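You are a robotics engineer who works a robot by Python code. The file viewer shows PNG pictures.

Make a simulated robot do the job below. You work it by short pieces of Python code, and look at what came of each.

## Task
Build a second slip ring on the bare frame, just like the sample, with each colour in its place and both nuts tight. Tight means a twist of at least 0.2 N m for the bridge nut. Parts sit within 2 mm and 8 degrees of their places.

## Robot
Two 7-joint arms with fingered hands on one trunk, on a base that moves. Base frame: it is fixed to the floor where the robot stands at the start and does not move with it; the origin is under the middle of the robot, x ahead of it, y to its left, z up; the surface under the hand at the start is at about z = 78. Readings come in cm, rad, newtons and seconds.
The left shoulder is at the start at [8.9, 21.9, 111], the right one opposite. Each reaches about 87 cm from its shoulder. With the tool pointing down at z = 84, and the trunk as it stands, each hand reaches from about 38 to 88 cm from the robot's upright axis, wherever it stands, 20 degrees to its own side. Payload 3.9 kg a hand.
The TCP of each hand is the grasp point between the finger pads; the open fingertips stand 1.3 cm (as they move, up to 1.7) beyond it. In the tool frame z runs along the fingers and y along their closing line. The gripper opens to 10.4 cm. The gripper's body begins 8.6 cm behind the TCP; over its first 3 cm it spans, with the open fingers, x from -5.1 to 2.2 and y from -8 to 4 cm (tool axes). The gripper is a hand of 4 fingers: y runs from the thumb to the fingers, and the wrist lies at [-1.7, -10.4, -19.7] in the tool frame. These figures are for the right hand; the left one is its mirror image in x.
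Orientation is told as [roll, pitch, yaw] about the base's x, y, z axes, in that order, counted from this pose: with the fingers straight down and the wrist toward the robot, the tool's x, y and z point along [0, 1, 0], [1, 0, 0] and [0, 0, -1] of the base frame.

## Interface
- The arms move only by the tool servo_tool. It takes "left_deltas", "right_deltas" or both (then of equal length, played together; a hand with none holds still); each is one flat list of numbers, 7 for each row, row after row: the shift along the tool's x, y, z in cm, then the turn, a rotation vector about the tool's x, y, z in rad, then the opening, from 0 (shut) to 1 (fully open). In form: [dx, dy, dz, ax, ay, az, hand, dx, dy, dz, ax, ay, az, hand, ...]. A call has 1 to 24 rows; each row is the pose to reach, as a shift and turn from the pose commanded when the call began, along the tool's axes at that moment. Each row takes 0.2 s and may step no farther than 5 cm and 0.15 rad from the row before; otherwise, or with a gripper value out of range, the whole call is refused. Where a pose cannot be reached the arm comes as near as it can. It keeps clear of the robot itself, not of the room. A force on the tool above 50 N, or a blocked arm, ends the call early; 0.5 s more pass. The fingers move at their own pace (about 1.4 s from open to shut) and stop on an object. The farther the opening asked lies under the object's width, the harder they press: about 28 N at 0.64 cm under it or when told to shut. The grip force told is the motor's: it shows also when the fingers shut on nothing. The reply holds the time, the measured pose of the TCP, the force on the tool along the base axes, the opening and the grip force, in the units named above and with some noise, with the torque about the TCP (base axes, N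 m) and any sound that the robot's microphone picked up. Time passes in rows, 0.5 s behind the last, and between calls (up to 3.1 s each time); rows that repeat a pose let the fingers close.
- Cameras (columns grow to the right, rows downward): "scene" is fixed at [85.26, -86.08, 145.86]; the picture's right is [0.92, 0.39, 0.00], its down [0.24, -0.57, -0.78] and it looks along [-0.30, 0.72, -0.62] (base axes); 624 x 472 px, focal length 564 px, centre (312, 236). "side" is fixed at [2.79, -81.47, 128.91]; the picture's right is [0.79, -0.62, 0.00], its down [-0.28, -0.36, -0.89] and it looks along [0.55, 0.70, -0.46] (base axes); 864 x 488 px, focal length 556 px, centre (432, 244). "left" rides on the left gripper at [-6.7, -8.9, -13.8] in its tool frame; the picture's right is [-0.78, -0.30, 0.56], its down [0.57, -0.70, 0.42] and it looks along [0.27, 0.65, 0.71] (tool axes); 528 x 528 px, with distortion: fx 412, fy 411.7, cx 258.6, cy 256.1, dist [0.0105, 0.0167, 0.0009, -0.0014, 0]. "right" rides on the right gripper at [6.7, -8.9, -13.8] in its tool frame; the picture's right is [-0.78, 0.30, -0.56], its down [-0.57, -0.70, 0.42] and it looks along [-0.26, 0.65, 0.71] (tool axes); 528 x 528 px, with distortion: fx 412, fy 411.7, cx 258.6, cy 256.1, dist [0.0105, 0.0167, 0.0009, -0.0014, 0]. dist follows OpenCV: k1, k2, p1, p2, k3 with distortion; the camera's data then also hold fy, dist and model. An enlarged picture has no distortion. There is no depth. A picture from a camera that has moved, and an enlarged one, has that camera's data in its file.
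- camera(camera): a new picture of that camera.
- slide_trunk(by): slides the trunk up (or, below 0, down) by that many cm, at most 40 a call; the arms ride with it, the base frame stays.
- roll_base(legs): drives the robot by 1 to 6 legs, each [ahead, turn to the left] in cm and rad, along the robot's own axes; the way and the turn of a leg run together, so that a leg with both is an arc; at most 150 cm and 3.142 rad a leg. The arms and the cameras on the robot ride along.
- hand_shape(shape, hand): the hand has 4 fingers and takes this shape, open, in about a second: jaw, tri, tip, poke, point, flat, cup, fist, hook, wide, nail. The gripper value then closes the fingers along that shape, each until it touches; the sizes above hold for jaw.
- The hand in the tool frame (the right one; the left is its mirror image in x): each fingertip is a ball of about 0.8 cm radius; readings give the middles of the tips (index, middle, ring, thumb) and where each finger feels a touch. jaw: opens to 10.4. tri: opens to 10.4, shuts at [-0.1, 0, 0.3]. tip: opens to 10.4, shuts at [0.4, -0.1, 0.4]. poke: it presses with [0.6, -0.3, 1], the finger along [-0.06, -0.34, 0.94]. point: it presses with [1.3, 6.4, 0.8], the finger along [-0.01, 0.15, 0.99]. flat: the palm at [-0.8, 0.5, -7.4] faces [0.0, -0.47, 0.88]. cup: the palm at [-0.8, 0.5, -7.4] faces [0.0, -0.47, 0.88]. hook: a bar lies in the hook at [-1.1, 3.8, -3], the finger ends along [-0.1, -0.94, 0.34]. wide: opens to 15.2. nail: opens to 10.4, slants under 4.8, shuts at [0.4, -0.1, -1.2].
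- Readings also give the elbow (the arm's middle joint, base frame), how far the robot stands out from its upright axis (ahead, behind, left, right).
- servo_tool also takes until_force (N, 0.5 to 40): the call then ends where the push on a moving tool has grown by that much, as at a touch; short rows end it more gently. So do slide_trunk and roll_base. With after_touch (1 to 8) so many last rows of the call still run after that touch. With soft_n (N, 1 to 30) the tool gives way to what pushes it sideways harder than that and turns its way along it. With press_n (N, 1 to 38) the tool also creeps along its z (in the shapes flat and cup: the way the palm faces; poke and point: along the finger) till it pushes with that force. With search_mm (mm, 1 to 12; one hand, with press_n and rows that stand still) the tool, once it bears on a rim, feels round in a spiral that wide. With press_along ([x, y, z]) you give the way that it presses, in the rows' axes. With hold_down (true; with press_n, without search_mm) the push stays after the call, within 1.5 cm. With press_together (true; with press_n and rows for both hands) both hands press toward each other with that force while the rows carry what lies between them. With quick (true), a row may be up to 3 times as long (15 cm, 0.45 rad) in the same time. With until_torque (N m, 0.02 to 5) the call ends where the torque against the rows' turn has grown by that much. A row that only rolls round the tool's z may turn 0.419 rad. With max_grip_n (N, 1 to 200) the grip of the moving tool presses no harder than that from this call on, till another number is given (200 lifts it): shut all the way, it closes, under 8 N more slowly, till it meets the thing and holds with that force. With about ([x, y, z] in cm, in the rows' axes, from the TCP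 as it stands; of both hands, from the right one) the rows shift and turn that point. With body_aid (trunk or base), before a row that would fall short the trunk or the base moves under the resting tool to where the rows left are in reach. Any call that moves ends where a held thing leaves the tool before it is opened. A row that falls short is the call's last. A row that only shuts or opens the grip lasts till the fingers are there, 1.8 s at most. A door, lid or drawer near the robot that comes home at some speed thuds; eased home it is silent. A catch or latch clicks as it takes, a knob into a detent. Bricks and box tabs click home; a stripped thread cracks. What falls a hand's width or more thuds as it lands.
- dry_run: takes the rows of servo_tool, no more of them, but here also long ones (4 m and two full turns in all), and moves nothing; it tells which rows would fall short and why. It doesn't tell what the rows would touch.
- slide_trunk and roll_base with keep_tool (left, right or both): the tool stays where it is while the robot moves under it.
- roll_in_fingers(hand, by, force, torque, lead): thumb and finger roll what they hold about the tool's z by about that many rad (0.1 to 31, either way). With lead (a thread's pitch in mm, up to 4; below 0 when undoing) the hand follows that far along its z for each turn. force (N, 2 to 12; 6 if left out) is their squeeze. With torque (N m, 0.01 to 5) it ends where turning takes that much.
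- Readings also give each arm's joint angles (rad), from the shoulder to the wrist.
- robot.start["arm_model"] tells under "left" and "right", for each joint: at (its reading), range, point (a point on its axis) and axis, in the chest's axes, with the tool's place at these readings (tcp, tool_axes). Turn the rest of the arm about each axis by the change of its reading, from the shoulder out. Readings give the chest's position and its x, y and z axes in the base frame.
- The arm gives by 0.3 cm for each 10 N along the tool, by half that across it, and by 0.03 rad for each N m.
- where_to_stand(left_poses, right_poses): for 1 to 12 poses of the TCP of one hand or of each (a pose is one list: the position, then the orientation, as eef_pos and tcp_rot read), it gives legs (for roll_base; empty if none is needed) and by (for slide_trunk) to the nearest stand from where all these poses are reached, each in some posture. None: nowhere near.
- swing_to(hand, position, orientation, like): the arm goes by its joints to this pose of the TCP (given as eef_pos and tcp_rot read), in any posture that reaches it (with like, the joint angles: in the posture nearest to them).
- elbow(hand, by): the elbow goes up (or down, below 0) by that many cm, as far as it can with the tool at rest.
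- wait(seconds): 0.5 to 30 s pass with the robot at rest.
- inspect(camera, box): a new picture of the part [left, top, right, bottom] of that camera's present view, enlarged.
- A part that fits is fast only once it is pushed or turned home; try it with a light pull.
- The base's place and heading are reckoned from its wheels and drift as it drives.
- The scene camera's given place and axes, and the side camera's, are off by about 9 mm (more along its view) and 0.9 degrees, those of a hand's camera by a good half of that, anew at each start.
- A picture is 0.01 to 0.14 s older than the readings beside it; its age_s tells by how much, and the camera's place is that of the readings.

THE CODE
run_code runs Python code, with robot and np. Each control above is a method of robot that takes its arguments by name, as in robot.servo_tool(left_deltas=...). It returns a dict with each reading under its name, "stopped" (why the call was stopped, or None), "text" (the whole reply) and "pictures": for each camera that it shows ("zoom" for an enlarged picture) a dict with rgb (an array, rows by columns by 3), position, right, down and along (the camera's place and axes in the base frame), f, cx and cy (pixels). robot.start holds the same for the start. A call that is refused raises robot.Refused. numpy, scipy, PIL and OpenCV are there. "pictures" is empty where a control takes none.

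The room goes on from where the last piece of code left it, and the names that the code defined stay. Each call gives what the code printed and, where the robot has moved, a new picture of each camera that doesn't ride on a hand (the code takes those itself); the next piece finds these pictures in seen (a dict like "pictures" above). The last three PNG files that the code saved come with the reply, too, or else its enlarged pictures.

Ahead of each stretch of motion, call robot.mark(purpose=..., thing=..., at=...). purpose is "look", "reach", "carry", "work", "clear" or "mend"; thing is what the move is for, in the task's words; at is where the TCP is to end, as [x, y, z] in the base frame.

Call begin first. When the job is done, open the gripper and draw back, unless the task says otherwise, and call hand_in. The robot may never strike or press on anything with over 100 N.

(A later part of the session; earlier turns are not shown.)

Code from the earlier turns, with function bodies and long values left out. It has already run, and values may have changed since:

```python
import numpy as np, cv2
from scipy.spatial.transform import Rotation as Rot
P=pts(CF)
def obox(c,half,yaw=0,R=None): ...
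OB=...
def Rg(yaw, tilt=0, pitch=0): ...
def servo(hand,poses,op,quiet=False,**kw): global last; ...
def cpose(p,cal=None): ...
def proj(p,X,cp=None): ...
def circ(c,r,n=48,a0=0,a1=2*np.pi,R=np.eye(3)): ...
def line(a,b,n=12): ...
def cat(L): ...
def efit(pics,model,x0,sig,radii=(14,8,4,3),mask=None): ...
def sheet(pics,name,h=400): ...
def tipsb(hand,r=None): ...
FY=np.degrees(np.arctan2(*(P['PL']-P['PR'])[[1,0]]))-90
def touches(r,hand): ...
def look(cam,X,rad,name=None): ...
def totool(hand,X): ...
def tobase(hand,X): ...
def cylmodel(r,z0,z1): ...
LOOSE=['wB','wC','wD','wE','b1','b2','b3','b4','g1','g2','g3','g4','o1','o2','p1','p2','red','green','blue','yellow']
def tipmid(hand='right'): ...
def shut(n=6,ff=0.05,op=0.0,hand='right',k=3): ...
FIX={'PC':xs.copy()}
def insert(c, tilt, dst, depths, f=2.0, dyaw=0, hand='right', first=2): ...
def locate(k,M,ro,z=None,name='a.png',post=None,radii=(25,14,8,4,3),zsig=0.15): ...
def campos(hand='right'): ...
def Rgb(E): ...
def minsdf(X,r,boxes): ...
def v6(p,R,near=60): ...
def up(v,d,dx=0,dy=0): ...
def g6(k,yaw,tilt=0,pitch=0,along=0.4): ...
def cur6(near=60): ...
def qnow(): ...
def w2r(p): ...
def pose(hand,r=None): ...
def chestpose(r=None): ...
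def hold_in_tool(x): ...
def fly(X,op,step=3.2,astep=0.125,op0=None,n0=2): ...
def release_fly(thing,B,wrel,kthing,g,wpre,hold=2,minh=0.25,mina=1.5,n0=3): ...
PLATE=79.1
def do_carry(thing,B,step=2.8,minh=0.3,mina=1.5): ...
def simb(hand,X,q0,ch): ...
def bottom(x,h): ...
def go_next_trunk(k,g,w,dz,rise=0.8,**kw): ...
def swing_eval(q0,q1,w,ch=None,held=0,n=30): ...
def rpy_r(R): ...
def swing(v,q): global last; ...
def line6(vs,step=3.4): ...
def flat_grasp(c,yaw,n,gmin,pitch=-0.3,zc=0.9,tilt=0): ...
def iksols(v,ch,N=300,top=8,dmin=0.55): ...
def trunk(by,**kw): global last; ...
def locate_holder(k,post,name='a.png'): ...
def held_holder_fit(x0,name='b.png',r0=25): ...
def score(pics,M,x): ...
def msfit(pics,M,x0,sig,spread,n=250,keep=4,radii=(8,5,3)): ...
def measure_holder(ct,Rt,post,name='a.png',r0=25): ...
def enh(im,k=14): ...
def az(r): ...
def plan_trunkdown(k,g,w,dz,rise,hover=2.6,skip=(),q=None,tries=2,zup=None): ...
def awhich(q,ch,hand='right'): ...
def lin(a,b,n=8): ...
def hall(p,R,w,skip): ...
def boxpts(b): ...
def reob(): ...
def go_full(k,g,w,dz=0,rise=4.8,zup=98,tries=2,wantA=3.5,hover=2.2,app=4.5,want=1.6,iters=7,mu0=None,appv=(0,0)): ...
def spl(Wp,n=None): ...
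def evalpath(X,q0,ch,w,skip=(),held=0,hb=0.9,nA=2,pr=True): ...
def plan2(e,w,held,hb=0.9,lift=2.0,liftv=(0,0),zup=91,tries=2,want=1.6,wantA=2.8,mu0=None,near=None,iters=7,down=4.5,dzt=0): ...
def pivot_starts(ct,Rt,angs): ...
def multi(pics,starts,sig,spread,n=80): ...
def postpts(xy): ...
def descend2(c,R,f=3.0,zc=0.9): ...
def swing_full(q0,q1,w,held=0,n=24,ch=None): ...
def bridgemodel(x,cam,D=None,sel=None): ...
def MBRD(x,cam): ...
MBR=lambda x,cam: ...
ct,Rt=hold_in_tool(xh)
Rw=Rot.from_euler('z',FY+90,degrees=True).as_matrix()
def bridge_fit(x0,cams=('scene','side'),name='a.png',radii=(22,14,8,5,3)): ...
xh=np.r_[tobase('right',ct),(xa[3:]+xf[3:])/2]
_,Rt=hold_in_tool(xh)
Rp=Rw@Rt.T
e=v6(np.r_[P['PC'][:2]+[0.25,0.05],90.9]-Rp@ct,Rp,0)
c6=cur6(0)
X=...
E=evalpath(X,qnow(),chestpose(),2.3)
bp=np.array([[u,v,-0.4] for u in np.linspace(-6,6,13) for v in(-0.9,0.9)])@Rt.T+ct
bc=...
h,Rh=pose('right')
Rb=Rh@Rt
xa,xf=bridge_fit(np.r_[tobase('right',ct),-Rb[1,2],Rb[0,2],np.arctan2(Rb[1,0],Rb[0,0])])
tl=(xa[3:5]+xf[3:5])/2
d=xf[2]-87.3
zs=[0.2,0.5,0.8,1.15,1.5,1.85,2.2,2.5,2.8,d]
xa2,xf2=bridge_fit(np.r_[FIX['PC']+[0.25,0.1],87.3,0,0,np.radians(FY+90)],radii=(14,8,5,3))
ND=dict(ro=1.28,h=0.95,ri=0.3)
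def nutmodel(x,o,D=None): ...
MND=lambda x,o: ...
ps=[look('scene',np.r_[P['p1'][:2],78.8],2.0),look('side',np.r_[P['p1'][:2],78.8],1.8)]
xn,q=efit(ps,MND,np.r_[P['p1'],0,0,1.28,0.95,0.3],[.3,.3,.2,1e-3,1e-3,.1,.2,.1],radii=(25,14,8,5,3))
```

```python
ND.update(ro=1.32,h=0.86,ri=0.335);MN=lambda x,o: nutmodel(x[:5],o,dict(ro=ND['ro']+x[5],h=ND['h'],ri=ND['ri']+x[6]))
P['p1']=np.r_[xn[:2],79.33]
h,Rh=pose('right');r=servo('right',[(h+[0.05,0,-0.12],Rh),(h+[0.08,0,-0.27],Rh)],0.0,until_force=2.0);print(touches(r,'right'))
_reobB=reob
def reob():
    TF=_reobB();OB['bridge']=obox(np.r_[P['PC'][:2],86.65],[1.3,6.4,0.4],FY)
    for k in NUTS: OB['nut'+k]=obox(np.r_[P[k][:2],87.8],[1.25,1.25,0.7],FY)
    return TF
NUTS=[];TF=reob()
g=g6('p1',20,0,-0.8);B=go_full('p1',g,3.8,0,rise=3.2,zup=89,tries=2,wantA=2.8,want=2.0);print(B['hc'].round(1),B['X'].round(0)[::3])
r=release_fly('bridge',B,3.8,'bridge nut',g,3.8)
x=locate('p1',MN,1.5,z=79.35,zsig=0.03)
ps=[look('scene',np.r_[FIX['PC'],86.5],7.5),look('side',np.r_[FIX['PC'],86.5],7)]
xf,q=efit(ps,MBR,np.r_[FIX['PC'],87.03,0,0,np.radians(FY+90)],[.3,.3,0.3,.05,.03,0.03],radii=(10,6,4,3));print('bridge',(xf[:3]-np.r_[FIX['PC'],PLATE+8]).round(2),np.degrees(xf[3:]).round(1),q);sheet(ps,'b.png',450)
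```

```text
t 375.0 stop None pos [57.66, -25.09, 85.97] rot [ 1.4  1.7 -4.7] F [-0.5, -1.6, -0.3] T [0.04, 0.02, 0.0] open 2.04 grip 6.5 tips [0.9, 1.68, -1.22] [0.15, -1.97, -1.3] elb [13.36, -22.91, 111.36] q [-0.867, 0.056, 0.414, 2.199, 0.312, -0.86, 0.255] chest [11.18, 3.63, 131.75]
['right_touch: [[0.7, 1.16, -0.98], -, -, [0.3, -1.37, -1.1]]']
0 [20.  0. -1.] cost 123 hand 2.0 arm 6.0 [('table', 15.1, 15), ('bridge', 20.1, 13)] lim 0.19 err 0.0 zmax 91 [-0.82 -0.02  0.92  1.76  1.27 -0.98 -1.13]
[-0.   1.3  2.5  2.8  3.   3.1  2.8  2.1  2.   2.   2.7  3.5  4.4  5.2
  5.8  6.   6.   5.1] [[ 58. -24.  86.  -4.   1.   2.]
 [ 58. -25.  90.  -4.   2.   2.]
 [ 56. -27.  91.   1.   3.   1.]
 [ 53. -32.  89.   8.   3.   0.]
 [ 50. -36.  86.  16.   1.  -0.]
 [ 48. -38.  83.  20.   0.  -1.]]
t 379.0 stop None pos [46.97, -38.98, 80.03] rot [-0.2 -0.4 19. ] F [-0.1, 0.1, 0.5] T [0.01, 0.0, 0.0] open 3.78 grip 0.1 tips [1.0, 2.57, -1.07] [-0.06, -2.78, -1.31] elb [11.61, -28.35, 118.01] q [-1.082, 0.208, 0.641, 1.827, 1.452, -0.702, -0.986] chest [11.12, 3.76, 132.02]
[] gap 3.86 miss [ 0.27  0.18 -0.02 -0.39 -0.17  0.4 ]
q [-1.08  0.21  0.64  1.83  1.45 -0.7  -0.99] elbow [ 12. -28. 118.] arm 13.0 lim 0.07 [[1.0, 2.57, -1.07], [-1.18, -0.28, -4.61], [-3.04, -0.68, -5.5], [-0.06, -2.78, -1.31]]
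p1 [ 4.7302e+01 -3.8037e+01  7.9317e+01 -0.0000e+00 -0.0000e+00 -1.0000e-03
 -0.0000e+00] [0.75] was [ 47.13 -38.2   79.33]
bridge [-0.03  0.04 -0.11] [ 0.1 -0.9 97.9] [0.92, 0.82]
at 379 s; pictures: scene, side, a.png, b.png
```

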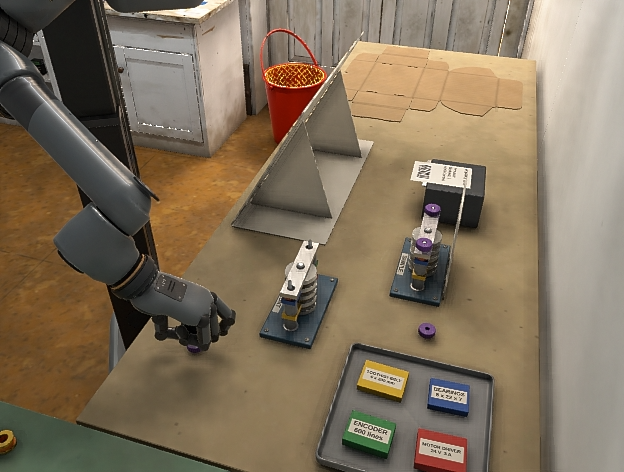

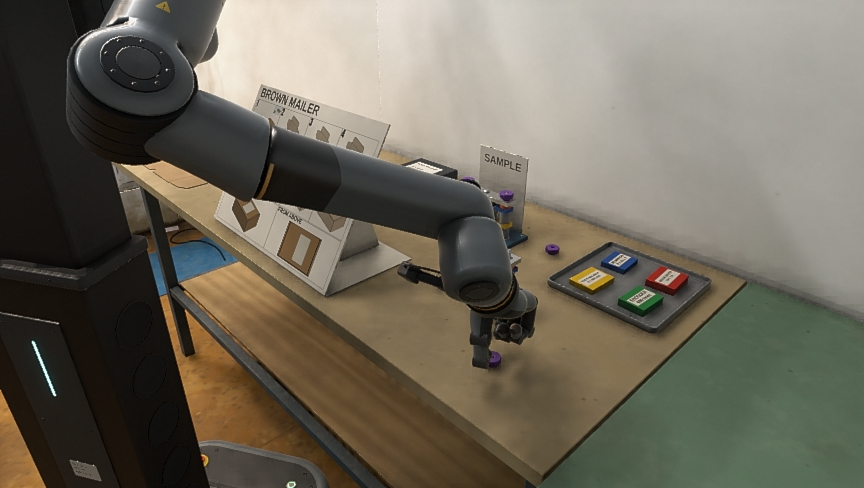

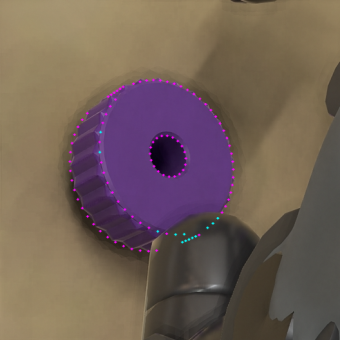

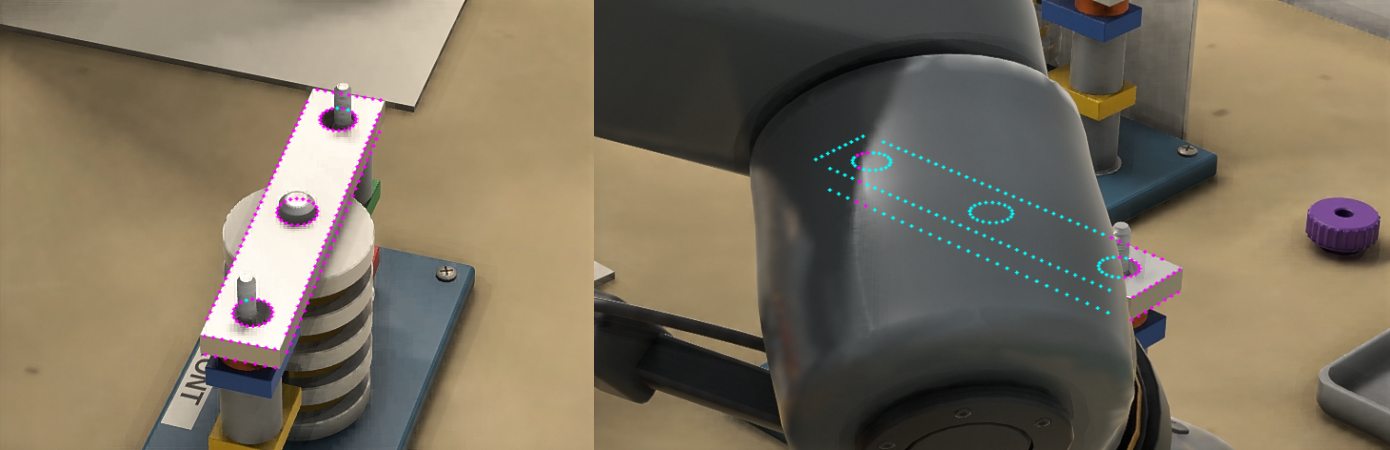

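```python
c=x[:3].copy();Rr=Rg(20,0,-1.2);c[:2]-=0.12*Rr[:2,1]
r,hts=descend2(c,Rr);assert r['stopped'] and hts.max()<1.25
r=shut(7,ff=-0.08);print(tipsb('right').round(2),tipmid())
a=look('right',c,2.4);x1,q=efit([a],MN,np.r_[x[:3],0,0,0,0],[.3,.3,.03,0.1,0.1,0.002,0.02],radii=(25,14,8,4,3));print(x1.round(3),q,totool('right',x1[:3]).round(2));sheet([a,look('side',c,2.4)],'a.png',400)
```

```text
t 381.3 stop stopped in row 8 (right hand): the force on the tool changed by as much as was asked; the commanded pose now lies on the row's line, as far along as the tool got pos [46.55, -39.17, 77.64] rot [-0.3 -1.3 19.6] F [-0.3, 0.0, 1.0] T [0.02, 0.01, -0.01] open 3.81 grip 0.0 tips [1.01, 2.63, -1.16] [0.11, -2.82, -1.3] elb [12.33, -27.99, 116.57] q [-1.03, 0.201, 0.641, 1.733, 1.508, -0.696, -1.1] chest [11.1, 3.79, 132.02]
['right_touch: [-, -, -, [0.54, -2.43, -0.36]]'] [0.9  0.93] off [-0.21 -0.02] [('table', 14.8, 15), ('bridge', 20.2, 13)]
t 383.2 stop None pos [46.56, -39.15, 77.66] rot [-0.3 -1.4 19.6] F [-0.4, 0.3, -0.1] T [0.01, 0.0, 0.0] open 1.92 grip 3.1 tips [0.9, 1.59, -1.06] [0.0, -2.04, -1.31] elb [12.33, -27.99, 116.57] q [-1.03, 0.199, 0.641, 1.735, 1.508, -0.696, -1.101] chest [11.12, 3.78, 132.02]
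['right_touch: [[0.61, 1.14, -1.03], -, -, [-0.09, -1.34, -1.29]]'] gap 2.15
[[ 48.45 -37.18  78.75]
 [ 47.34 -39.72  82.99]
 [ 47.63 -41.6   83.76]
 [ 45.35 -39.27  78.92]] (array([ 0.45 , -0.225, -1.185]), np.float64(2.1482529263644947))
[ 4.7174e+01 -3.8329e+01  7.9329e+01  6.0000e-03 -4.0000e-03  1.0000e-03
  1.0000e-03] [0.69] [ 0.25  0.01 -1.67]
at 383 s; pictures: scene, side, a.png
```

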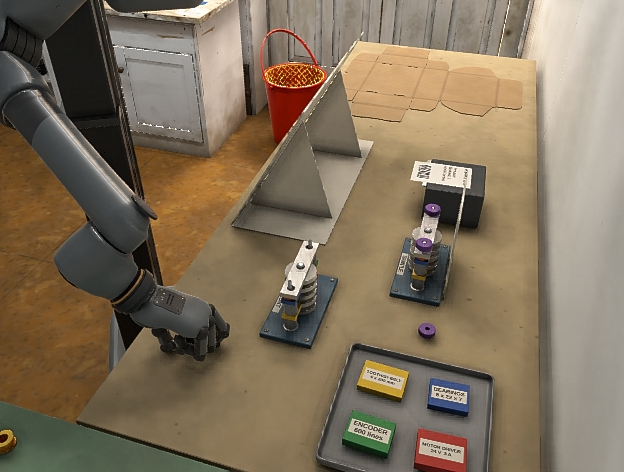

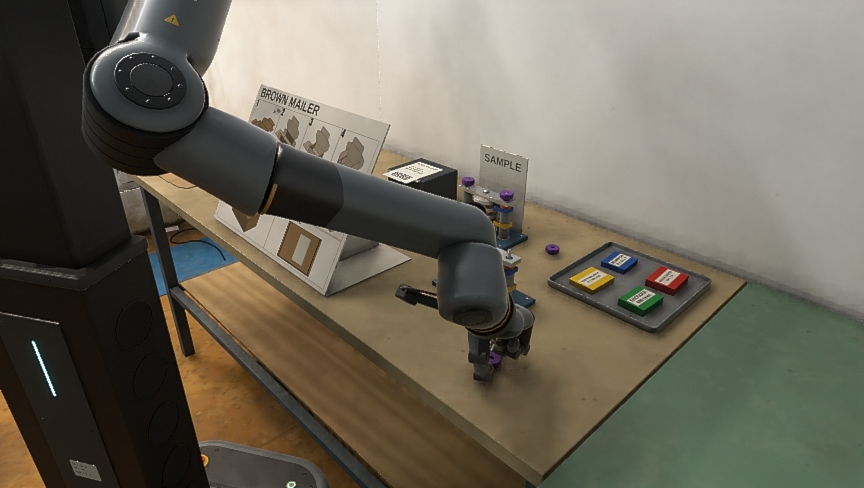

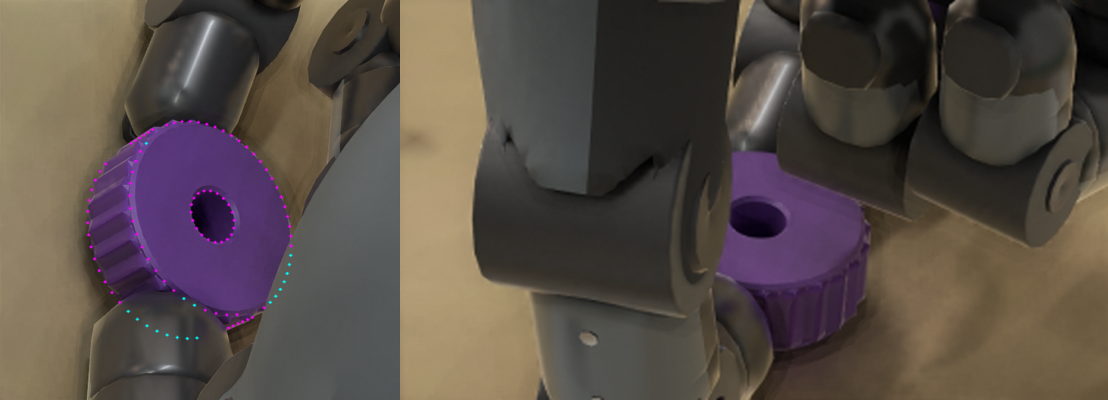

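```python
ct=np.r_[0.25,-0.18,-1.65];LOOSE.remove('p1');TF=reob()
Rp=Rg(0,-0.3,-1.4);e=np.r_[np.r_[P['PR'][:2]+[0.2,0.1],90.6]-Rp@ct,0,-0.3,-1.4]
B=plan2(e,2.3,1.4,hb=1.0,lift=2.4,zup=89,down=2,want=2.0)
r=do_carry('bridge nut',B)
def nut_fit(ct,post,name='a.png',tilt=(0,0),r0=20):
    c0=tobase('right',ct);a=look('right',c0-[0,0,0.9],2.6);s=look('side',c0-[0,0,1.2],2.3);b=look('scene',c0-[0,0,1.2],2.6)
    x1,q=efit([a],MN,np.r_[c0,tilt,0,0],[.3,.3,.02,0.1,0.1,0.002,0.01],radii=(r0,12,8,4,3));print('hand',x1[:3].round(3),np.degrees(x1[3:5]).round(1),q,totool('right',x1[:3]).round(2),(x1[:2]-P[post][:2]).round(2))
    x2,q,sc=msfit([s],MN,np.r_[x1[:2]-[0.3,0.1],x1[2:5],0,0],[.2,.2,.03,0.02,0.02,0.002,0.01],np.array([.15,.15,.03,.01,.01,0,0]),radii=(8,5,3));print('side',x2[:3].round(3),np.degrees(x2[3:5]).round(1),q,(x2[:2]-FIX[post]).round(2))
    X=MN(x2,np.array(b['position']))[0];b['ov']=(proj(b,X),np.zeros(len(X),bool))
    T=np.array([np.r_[FIX[post],z] for z in np.linspace(87.1,88.46,8)])
    for p in(a,s,b): p['ov']=(np.r_[p['ov'][0],proj(p,T)],np.r_[p['ov'][1],np.zeros(8,bool)])
    sheet([a,s,b],name,440);return x1,x2,(a,s,b)
x1,x2,pics=nut_fit(ct,'PR')
```

```text
hand start 4.6 mid 2.0 end 0.4 | arm 6.0@0/16 | lim 0.17 j1 | err 0.1 | zmax 91 | q [-0.67 -0.12  0.76  2.21  0.53 -1.03 -0.22]
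hand start 4.6 mid 2.0 end 0.4 | arm 6.0@0/16 | lim 0.17 j1 | err 0.1 | zmax 91 | q [-0.68 -0.11  0.75  2.21  0.53 -1.02 -0.21]
down q [-0.67 -0.12  0.74  2.16  0.52 -0.98 -0.23] elbow [ 16. -17. 108.] arm 6.6 lim 0.28 rows [11]
[[ 47. -39.  78.  20.  -0.  -1.]
 [ 48. -38.  82.  18.  -0.  -1.]
 [ 52. -35.  87.  12.   0.  -1.]
 [ 56. -32.  90.   6.  -0.  -1.]
 [ 59. -30.  91.   1.  -0.  -1.]
 [ 59. -29.  89.   0.  -0.  -1.]]
[4.6 5.8 5.8 5.6 4.3 3.6 2.8 2.5 2.3 2.3 2.4 2.4 2.3 2.  1.6 0.4]
[6. 6. 6. 6. 6. 6. 6. 6. 6. 6. 6. 6. 6. 6. 6. 6.]
t 385.7 stop None pos [58.56, -29.82, 89.01] rot [-0.2 -1.4 -0.6] F [0.0, 0.2, -0.5] T [0.0, 0.01, 0.02] open 1.93 grip 3.3 tips [0.9, 1.59, -1.06] [0.0, -2.04, -1.31] elb [13.54, -24.08, 112.1] q [-0.88, 0.082, 0.574, 2.204, 0.534, -0.862, 0.037] chest [11.11, 3.73, 132.02]
['right_touch: [[0.69, 1.1, -1.19], -, -, [0.03, -1.33, -1.22]]'] gap 2.15 miss [0.1  0.02 0.05 0.01 0.07 0.02]
hand [ 59.202 -28.891  90.656] [-0.6  0.5] [0.77] [ 0.22  0.04 -1.65] [0.52 0.08]
side [ 59.246 -28.793  90.683] [2.1 0.7] [0.71] [0.54 0.17]
at 386 s; pictures: scene, side, a.png
```

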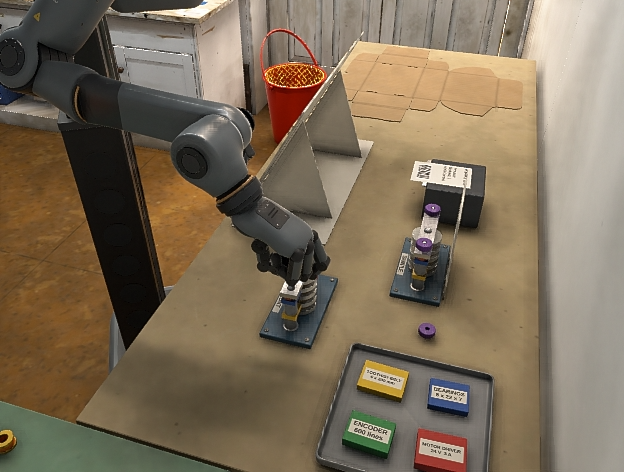

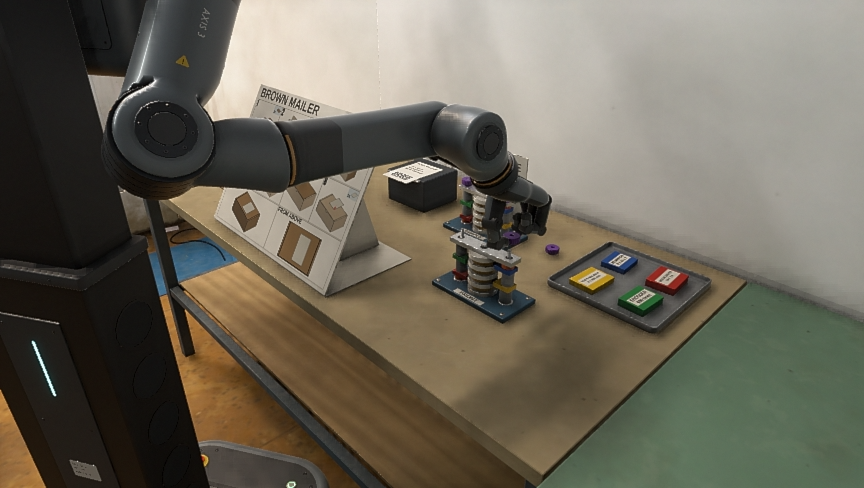

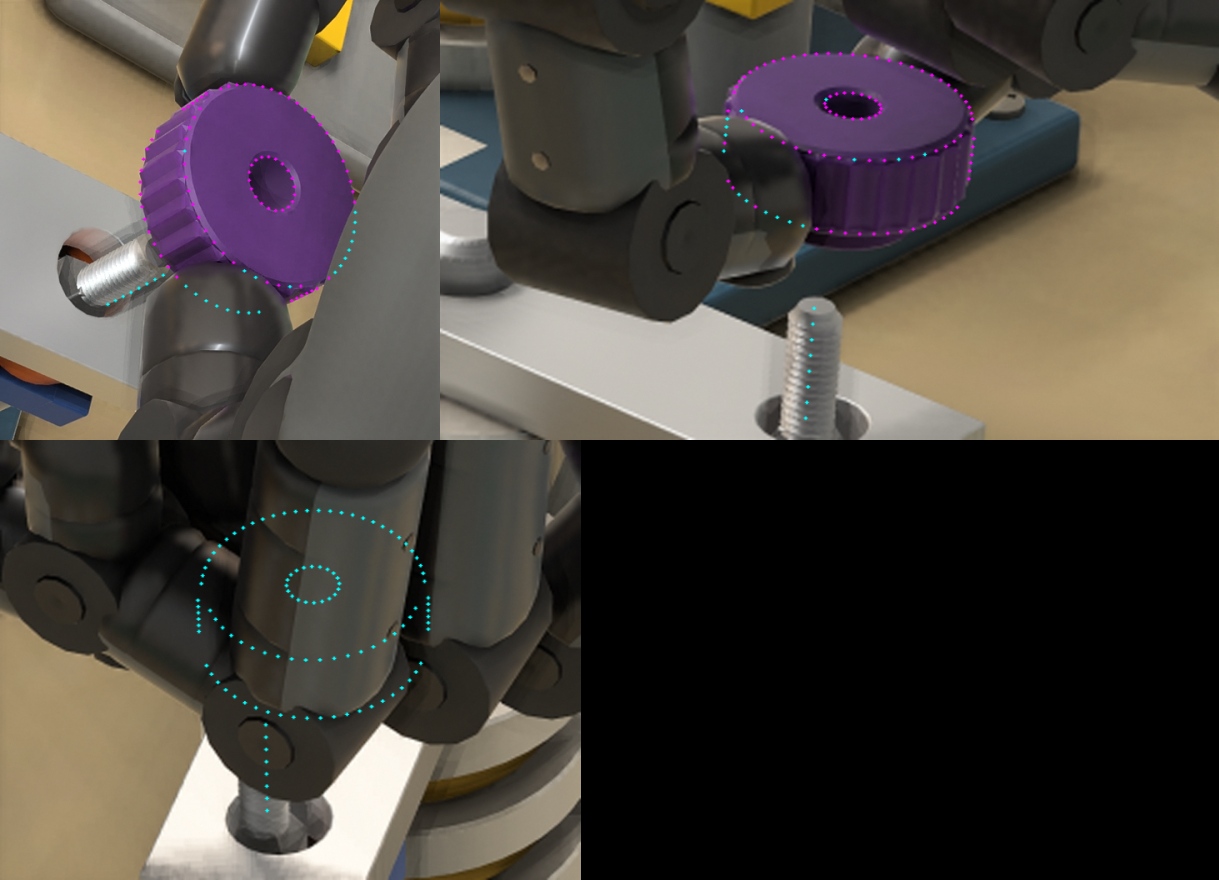

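```python
def tie(post,zb=None):
    global XBR
    ps=[look('scene',np.r_[FIX['PC'],86.5],7.5),look('side',np.r_[FIX['PC'],86.5],7)]
    XBR,q=efit(ps,MBR,XBR,[.1,.1,0.1,.005,.005,0.02],radii=(5,4,3));print('bridge',(XBR[:3]-np.r_[FIX['PC'],PLATE+8]).round(2),np.degrees(XBR[3:]).round(1),q)
    w=look('right',np.r_[(FIX[post]+FIX['PC'])/2 if post=='PR' else FIX[post],87],4.5)
    xh,q=efit([w],MBR,XBR+[0.25,0.1,0,0,0,0],[.5,.5,0.002,1e-4,1e-4,0.01],radii=(14,8,5,3));bias=(xh-XBR)[:2];print('hand bias',bias.round(2),q,np.degrees(xh[5]-XBR[5]).round(2))
    return bias,w
def rays(pa,xa,bias,ps,xs):
    oa=campos()-np.r_[bias,0];da=xa[:3]-campos();os_=np.array(cpose(ps)[0]);ds=xs[:3]-os_
    t=np.linalg.lstsq(np.c_[da,-ds],os_-oa,rcond=None)[0];A=oa+t[0]*da;Bq=os_+t[1]*ds;return (A+Bq)/2,np.linalg.norm(A-Bq)
XBR=xf.copy();bias,w=tie('PR')
p,miss=rays(pics[0],x1,bias,pics[1],x2);print(p.round(2),miss.round(2),'offset',(p[:2]-FIX['PR']).round(2))
t=look('right',np.r_[FIX['PR'],87.5],1.5);xt,q=efit([t],cylmodel(0.3,87.0,88.0),FIX['PR']+bias,[.2,.2],radii=(14,8,4));print('post in hand',(xt-FIX['PR']).round(2),q)
s=look('side',np.r_[FIX['PR'],87.8],1.2);b=look('scene',np.r_[FIX['PR'],87.5],1.2);xp,q=efit([s],cylmodel(0.3,87.2,88.3),FIX['PR'],[.05,.05],radii=(8,4));print('post in side',(xp-FIX['PR']).round(2),q)
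sheet([w,t,s],'a.png',420)
```

```text
bridge [-0.03  0.04 -0.1 ] [ 0.2 -0.6 98. ] [0.73, 0.94]
hand bias [0.23 0.21] [0.8] 0.1
[ 58.91 -29.05  90.83] 0.13 offset [ 0.21 -0.08]
post in hand [0.41 0.07] [0.96]
post in side [ 0.02 -0.01] [0.76]
at 386 s; pictures: a.png
```

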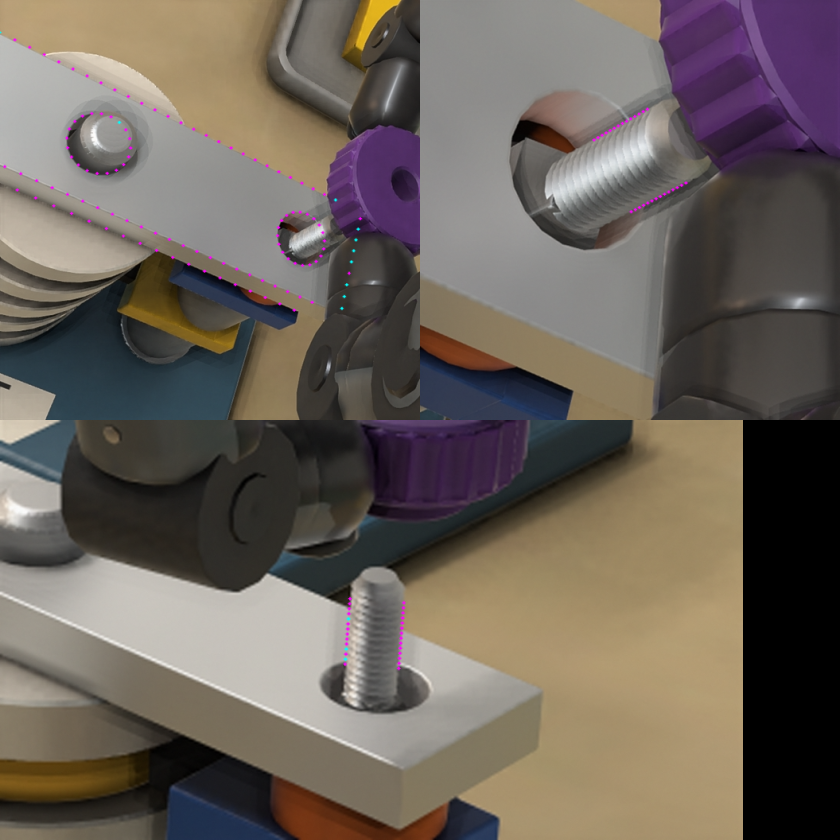

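```python
def lateral(post,x1,x2,pa,ps):
    t=look('right',np.r_[FIX[post],87.5],1.5);xt,q=efit([t],cylmodel(0.3,87.0,87.75),FIX[post]+[0.25,0.15],[.2,.2],radii=(14,8,4))
    d=x1[:2]-campos()[:2];la=np.array([-d[1],d[0]])/np.linalg.norm(d);d=x2[:2]-np.array(cpose(ps)[0])[:2];ls=np.array([-d[1],d[0]])/np.linalg.norm(d)
    o=np.linalg.solve(np.array([la,ls]),[la@(x1[:2]-xt),ls@(x2[:2]-FIX[post]-[0.01,-0.005])]);print('post in hand',round(la@(xt-FIX[post]),3),q,'offset',o.round(3));return o,t
h,Rh=pose('right');robot.mark(purpose='carry',thing='bridge nut',at=[float(v) for v in w2r(h+[-0.22,0.09,-1.1])])
r=servo('right',[(h+[-0.13,0.05,-0.25],Rh),(h+[-0.22,0.09,-0.5],Rh),(h+[-0.22,0.09,-0.66],Rh)],0.0,until_force=2);print(touches(r,'right'))
x1,x2,pics=nut_fit(np.r_[0.22,0.04,-1.65],'PR',r0=12);o,t=lateral('PR',x1,x2,pics[0],pics[1]);sheet([t],'b.png',300)
```

```text
t 386.7 stop None pos [58.27, -29.69, 88.35] rot [-0.4 -1.5 -0.5] F [-0.7, 0.6, -0.3] T [0.01, -0.01, -0.01] open 1.93 grip 3.2 tips [0.9, 1.59, -1.06] [0.0, -2.04, -1.31] elb [13.56, -23.9, 112.45] q [-0.88, 0.072, 0.564, 2.192, 0.524, -0.843, 0.026] chest [11.14, 3.77, 132.02]
['right_touch: [[0.58, 1.13, -1.26], -, -, [0.0, -1.28, -1.3]]']
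hand [ 58.902 -28.748  90.006] [-0.9  0.6] [0.73] [ 0.23  0.04 -1.66] [0.22 0.23]
side [ 58.765 -28.83   90.05 ] [ 1.8 -0.4] [0.75] [0.06 0.13]
post in hand 0.256 [1.0] offset [-0.028  0.062]
at 387 s; pictures: scene, side, a.png, b.png
```

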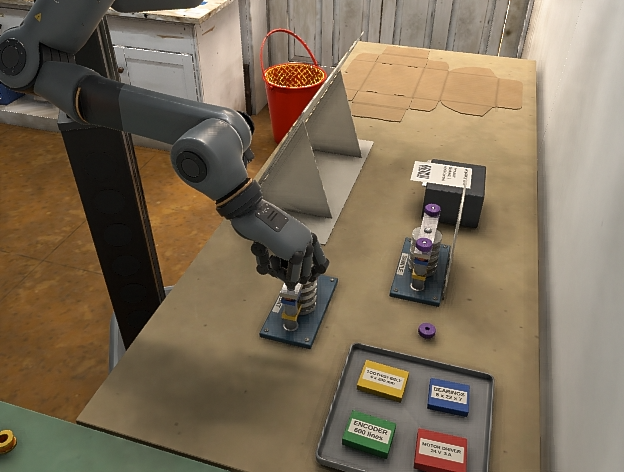

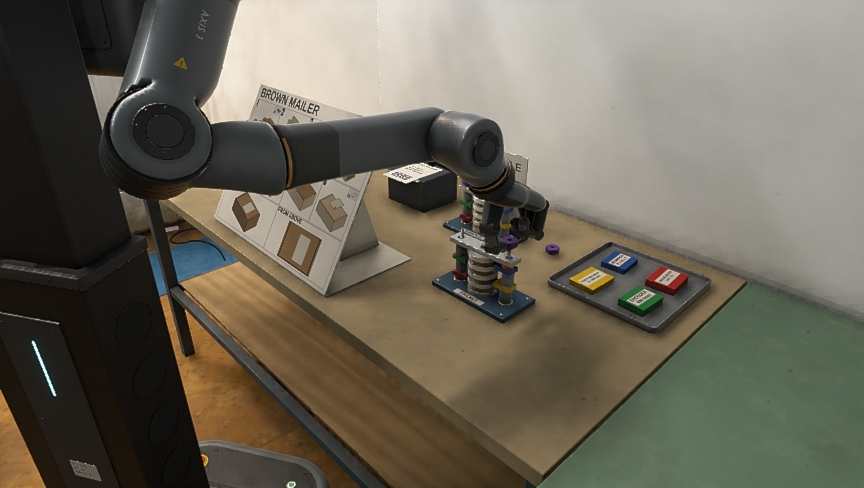

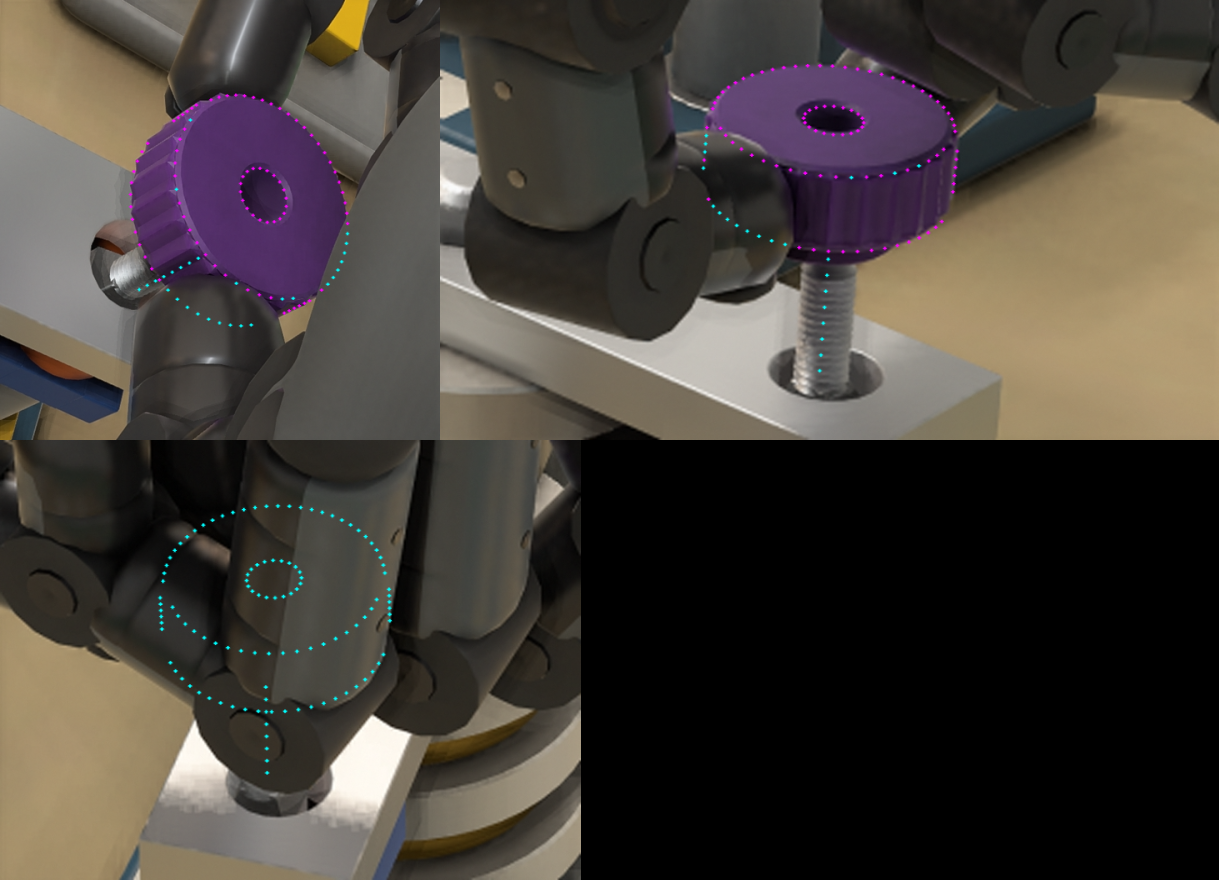

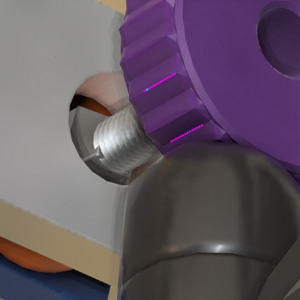

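```python
def lateral2(post,x1,x2,ps,bias):
    d=x1[:2]-campos()[:2];la=np.array([-d[1],d[0]])/np.linalg.norm(d);d=x2[:2]-np.array(cpose(ps)[0])[:2];ls=np.array([-d[1],d[0]])/np.linalg.norm(d)
    o=np.linalg.solve(np.array([la,ls]),[la@(x1[:2]-FIX[post]-bias),ls@(x2[:2]-FIX[post]-[0.01,-0.005])]);print('offset',o.round(3));return o
bias,w=tie('PR');o=lateral2('PR',x1,x2,pics[1],bias);print(rays(pics[0],x1,bias,pics[1],x2))
assert np.linalg.norm(o)<0.13
h,Rh=pose('right');zs=(0.1,0.2,0.3,0.4,0.5,0.6,0.7,0.8)
r=servo('right',[(h+np.r_[-o*min(1,z/0.1),-z],Rh) for z in zs],0.0,until_force=2.0);print(touches(r,'right'),'down',(h-pose('right')[0]).round(2))
x1,x2,pics=nut_fit(np.r_[0.22,0.04,-1.65],'PR',r0=14)
```

```text
bridge [-0.03  0.04 -0.1 ] [ 0.1 -0.5 98. ] [0.66, 0.9]
hand bias [0.16 0.14] [0.73] 0.12
offset [0.009 0.097]
(array([ 58.71362971, -28.86559231,  90.06867494]), np.float64(0.029061336132578202))
t 389.2 stop stopped in row 8 (right hand): the force on the tool changed by as much as was asked; the commanded pose now lies on the row's line, as far along as the tool got pos [58.24, -29.84, 87.51] rot [-0.4 -1.4 -0.6] F [2.9, 0.3, 0.7] T [0.02, 0.03, 0.01] open 1.88 grip 3.7 tips [0.9, 1.51, -1.06] [0.0, -2.04, -1.31] elb [13.39, -23.34, 111.91] q [-0.873, 0.066, 0.557, 2.169, 0.52, -0.826, 0.017] chest [11.16, 3.79, 132.02]
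['right_touch: [[0.63, 1.13, -1.2], -, -, [0.12, -1.29, -1.35]]'] down [0.03 0.15 0.84]
hand [ 58.883 -28.85   89.164] [-7.6 -3. ] [0.66] [ 0.27  0.04 -1.66] [0.2  0.13]
side [ 58.654 -28.843  89.199] [-4.9 -2.9] [0.72] [-0.05  0.12]
at 389 s; pictures: scene, side, a.png
```

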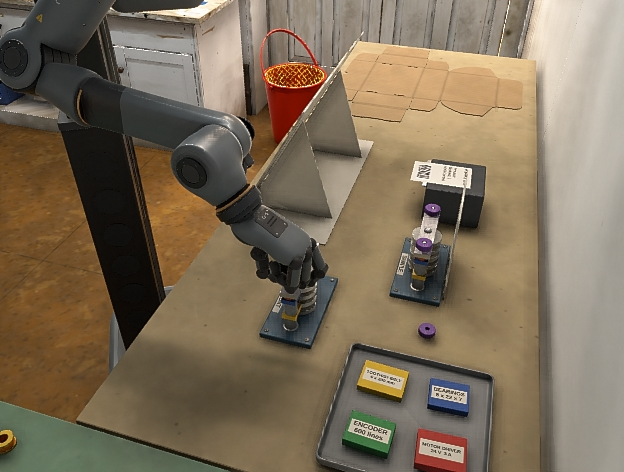

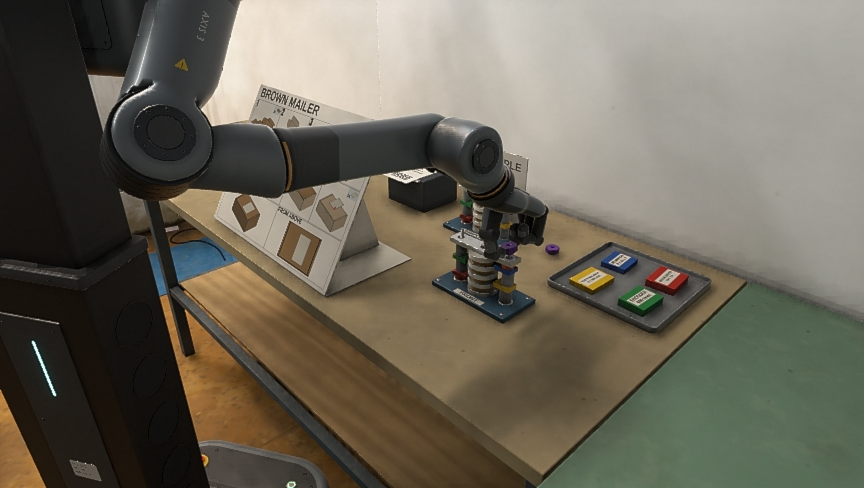

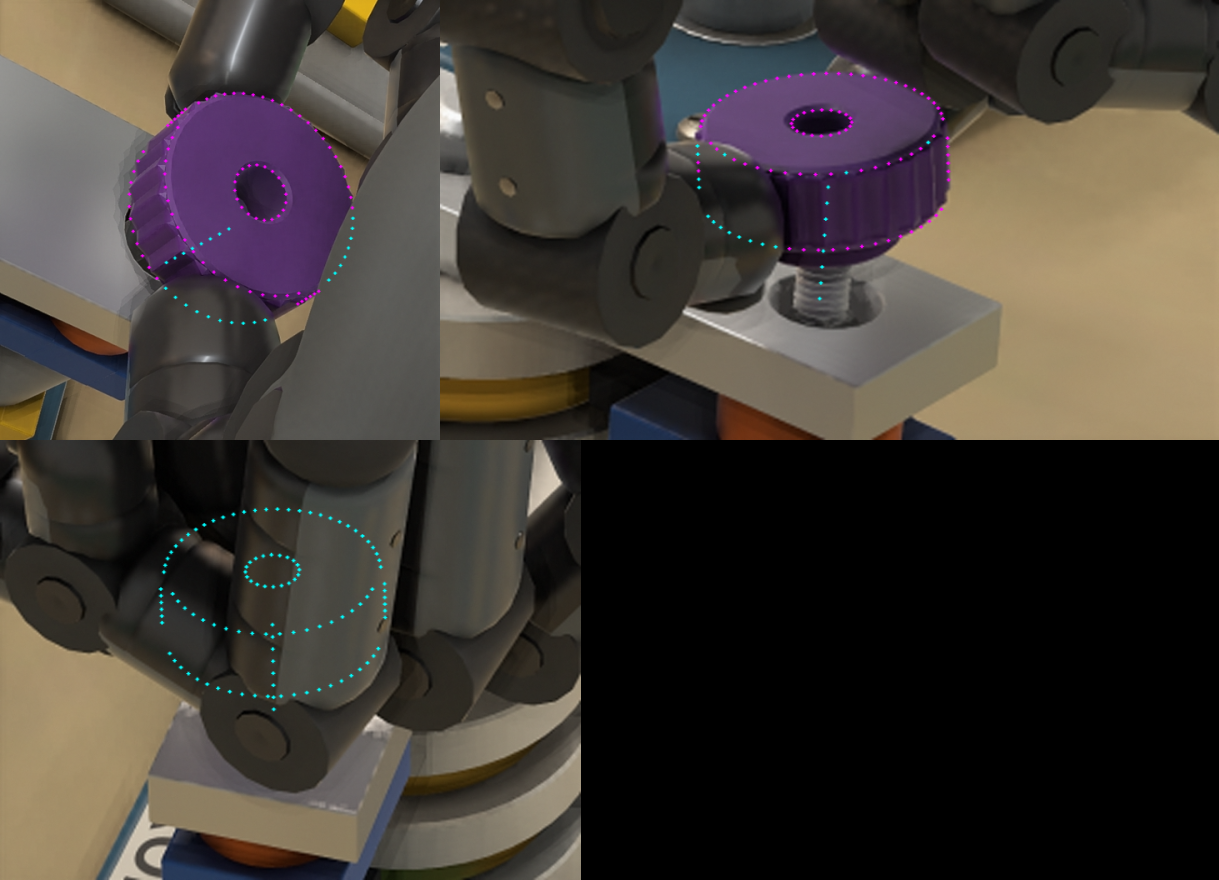

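```python
h,Rh=pose('right')
r=servo('right',[(h+[0.05,-0.06,0],Rh),(h+[0.09,-0.11,0],Rh),(h+[0.09,-0.11,0],Rh),(h+[0.09,-0.11,0],Rh)],0.0);print(touches(r,'right'),[l for l in r['text'].split('\n') if 'mean' in l])
x1,x2,pics=nut_fit(np.r_[0.24,0.04,-1.65],'PR',r0=14)
```

```text
t 390.1 stop None pos [58.17, -29.9, 87.47] rot [-0.4 -1.4 -0.6] F [0.0, 0.0, 1.1] T [0.02, 0.02, 0.0] open 1.89 grip 3.6 tips [0.9, 1.51, -1.06] [0.04, -2.03, -1.26] elb [13.46, -23.7, 111.95] q [-0.871, 0.07, 0.559, 2.166, 0.522, -0.826, 0.017] chest [11.13, 3.78, 132.02]
['right_touch: [[0.63, 1.04, -1.05], -, -, [0.07, -1.41, -1.33]]'] ['left_mean force: [-0.44, -0.12, 0.29]', 'right_mean force: [0.67, 0.35, 0.03]']
hand [ 58.769 -28.931  89.121] [-1.2 -1. ] [0.71] [ 0.25 -0.   -1.65] [0.08 0.04]
side [ 58.644 -29.004  89.171] [ 1.1 -1.8] [0.79] [-0.06 -0.04]
at 390 s; pictures: scene, side, a.png
```

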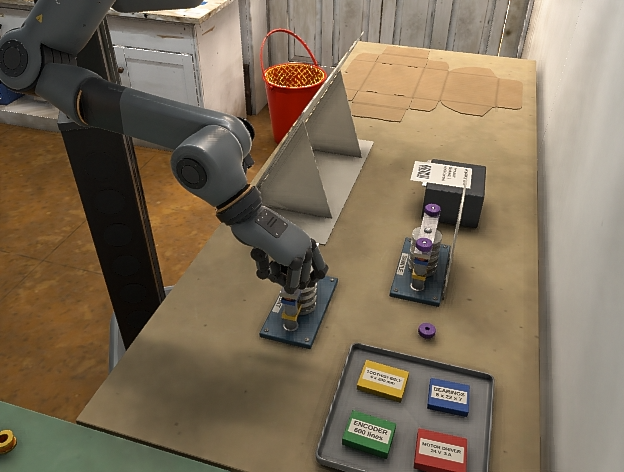

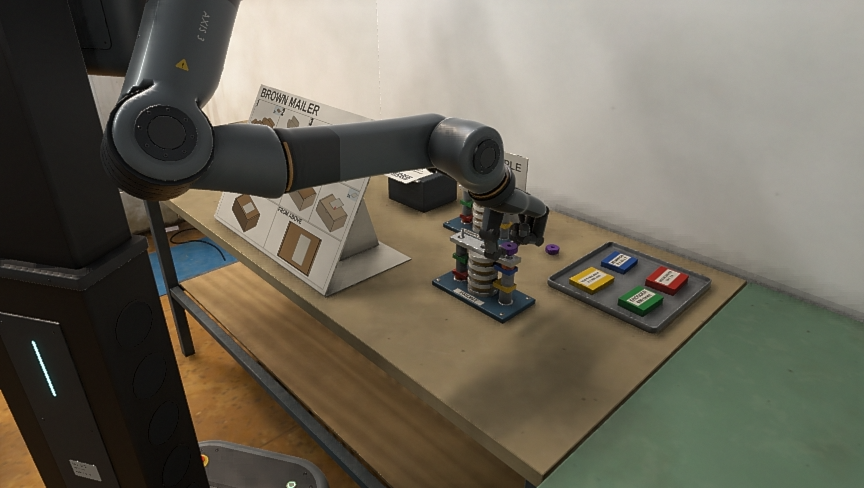

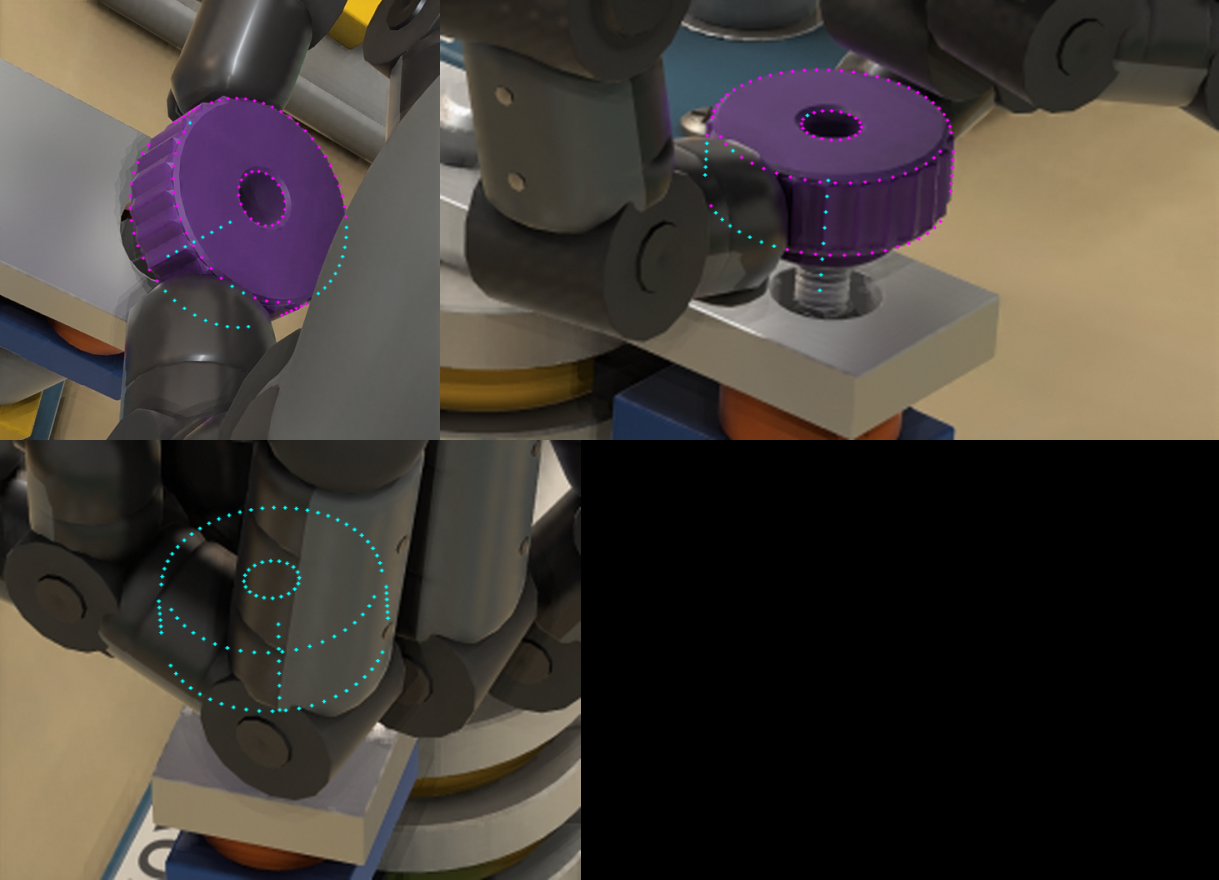

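```python
h,Rh=pose('right');zs=(0.08,0.16,0.24,0.32,0.40,0.48,0.56,0.64,0.72)
r=servo('right',[(h+[0.03,0,-z],Rh) for z in zs],0.0,until_force=2.2);print(touches(r,'right'),'down',(h-pose('right')[0]).round(2),r.get('sound'),[l for l in r['text'].split('\n') if 'sound' in l or 'heard' in l])
x1,x2,pics=nut_fit(np.r_[0.24,0.02,-1.65],'PR',r0=14)
```

```text
t 392.2 stop stopped in row 8 (right hand): the force on the tool changed by as much as was asked; the commanded pose now lies on the row's line, as far along as the tool got pos [58.41, -29.84, 87.1] rot [-0.4 -1.4 -0.6] F [0.4, 1.1, -2.3] T [-0.04, -0.01, 0.0] open 1.89 grip 2.5 tips [0.9, 1.51, -1.06] [0.04, -2.03, -1.26] elb [13.89, -23.57, 112.13] q [-0.866, 0.07, 0.555, 2.155, 0.518, -0.819, 0.016] chest [11.13, 3.77, 132.01]
['right_touch: [[0.59, 1.0, -1.15], -, -, [0.08, -1.42, -1.33]]'] down [-0.24 -0.06  0.37] None []
hand [ 58.961 -28.872  88.747] [-1.3  0.6] [0.73] [ 0.25 -0.05 -1.65] [0.28 0.1 ]
side [ 58.87  -28.83   88.706] [-0.5  0.4] [0.69] [0.17 0.13]
at 392 s; pictures: scene, side, a.png
```

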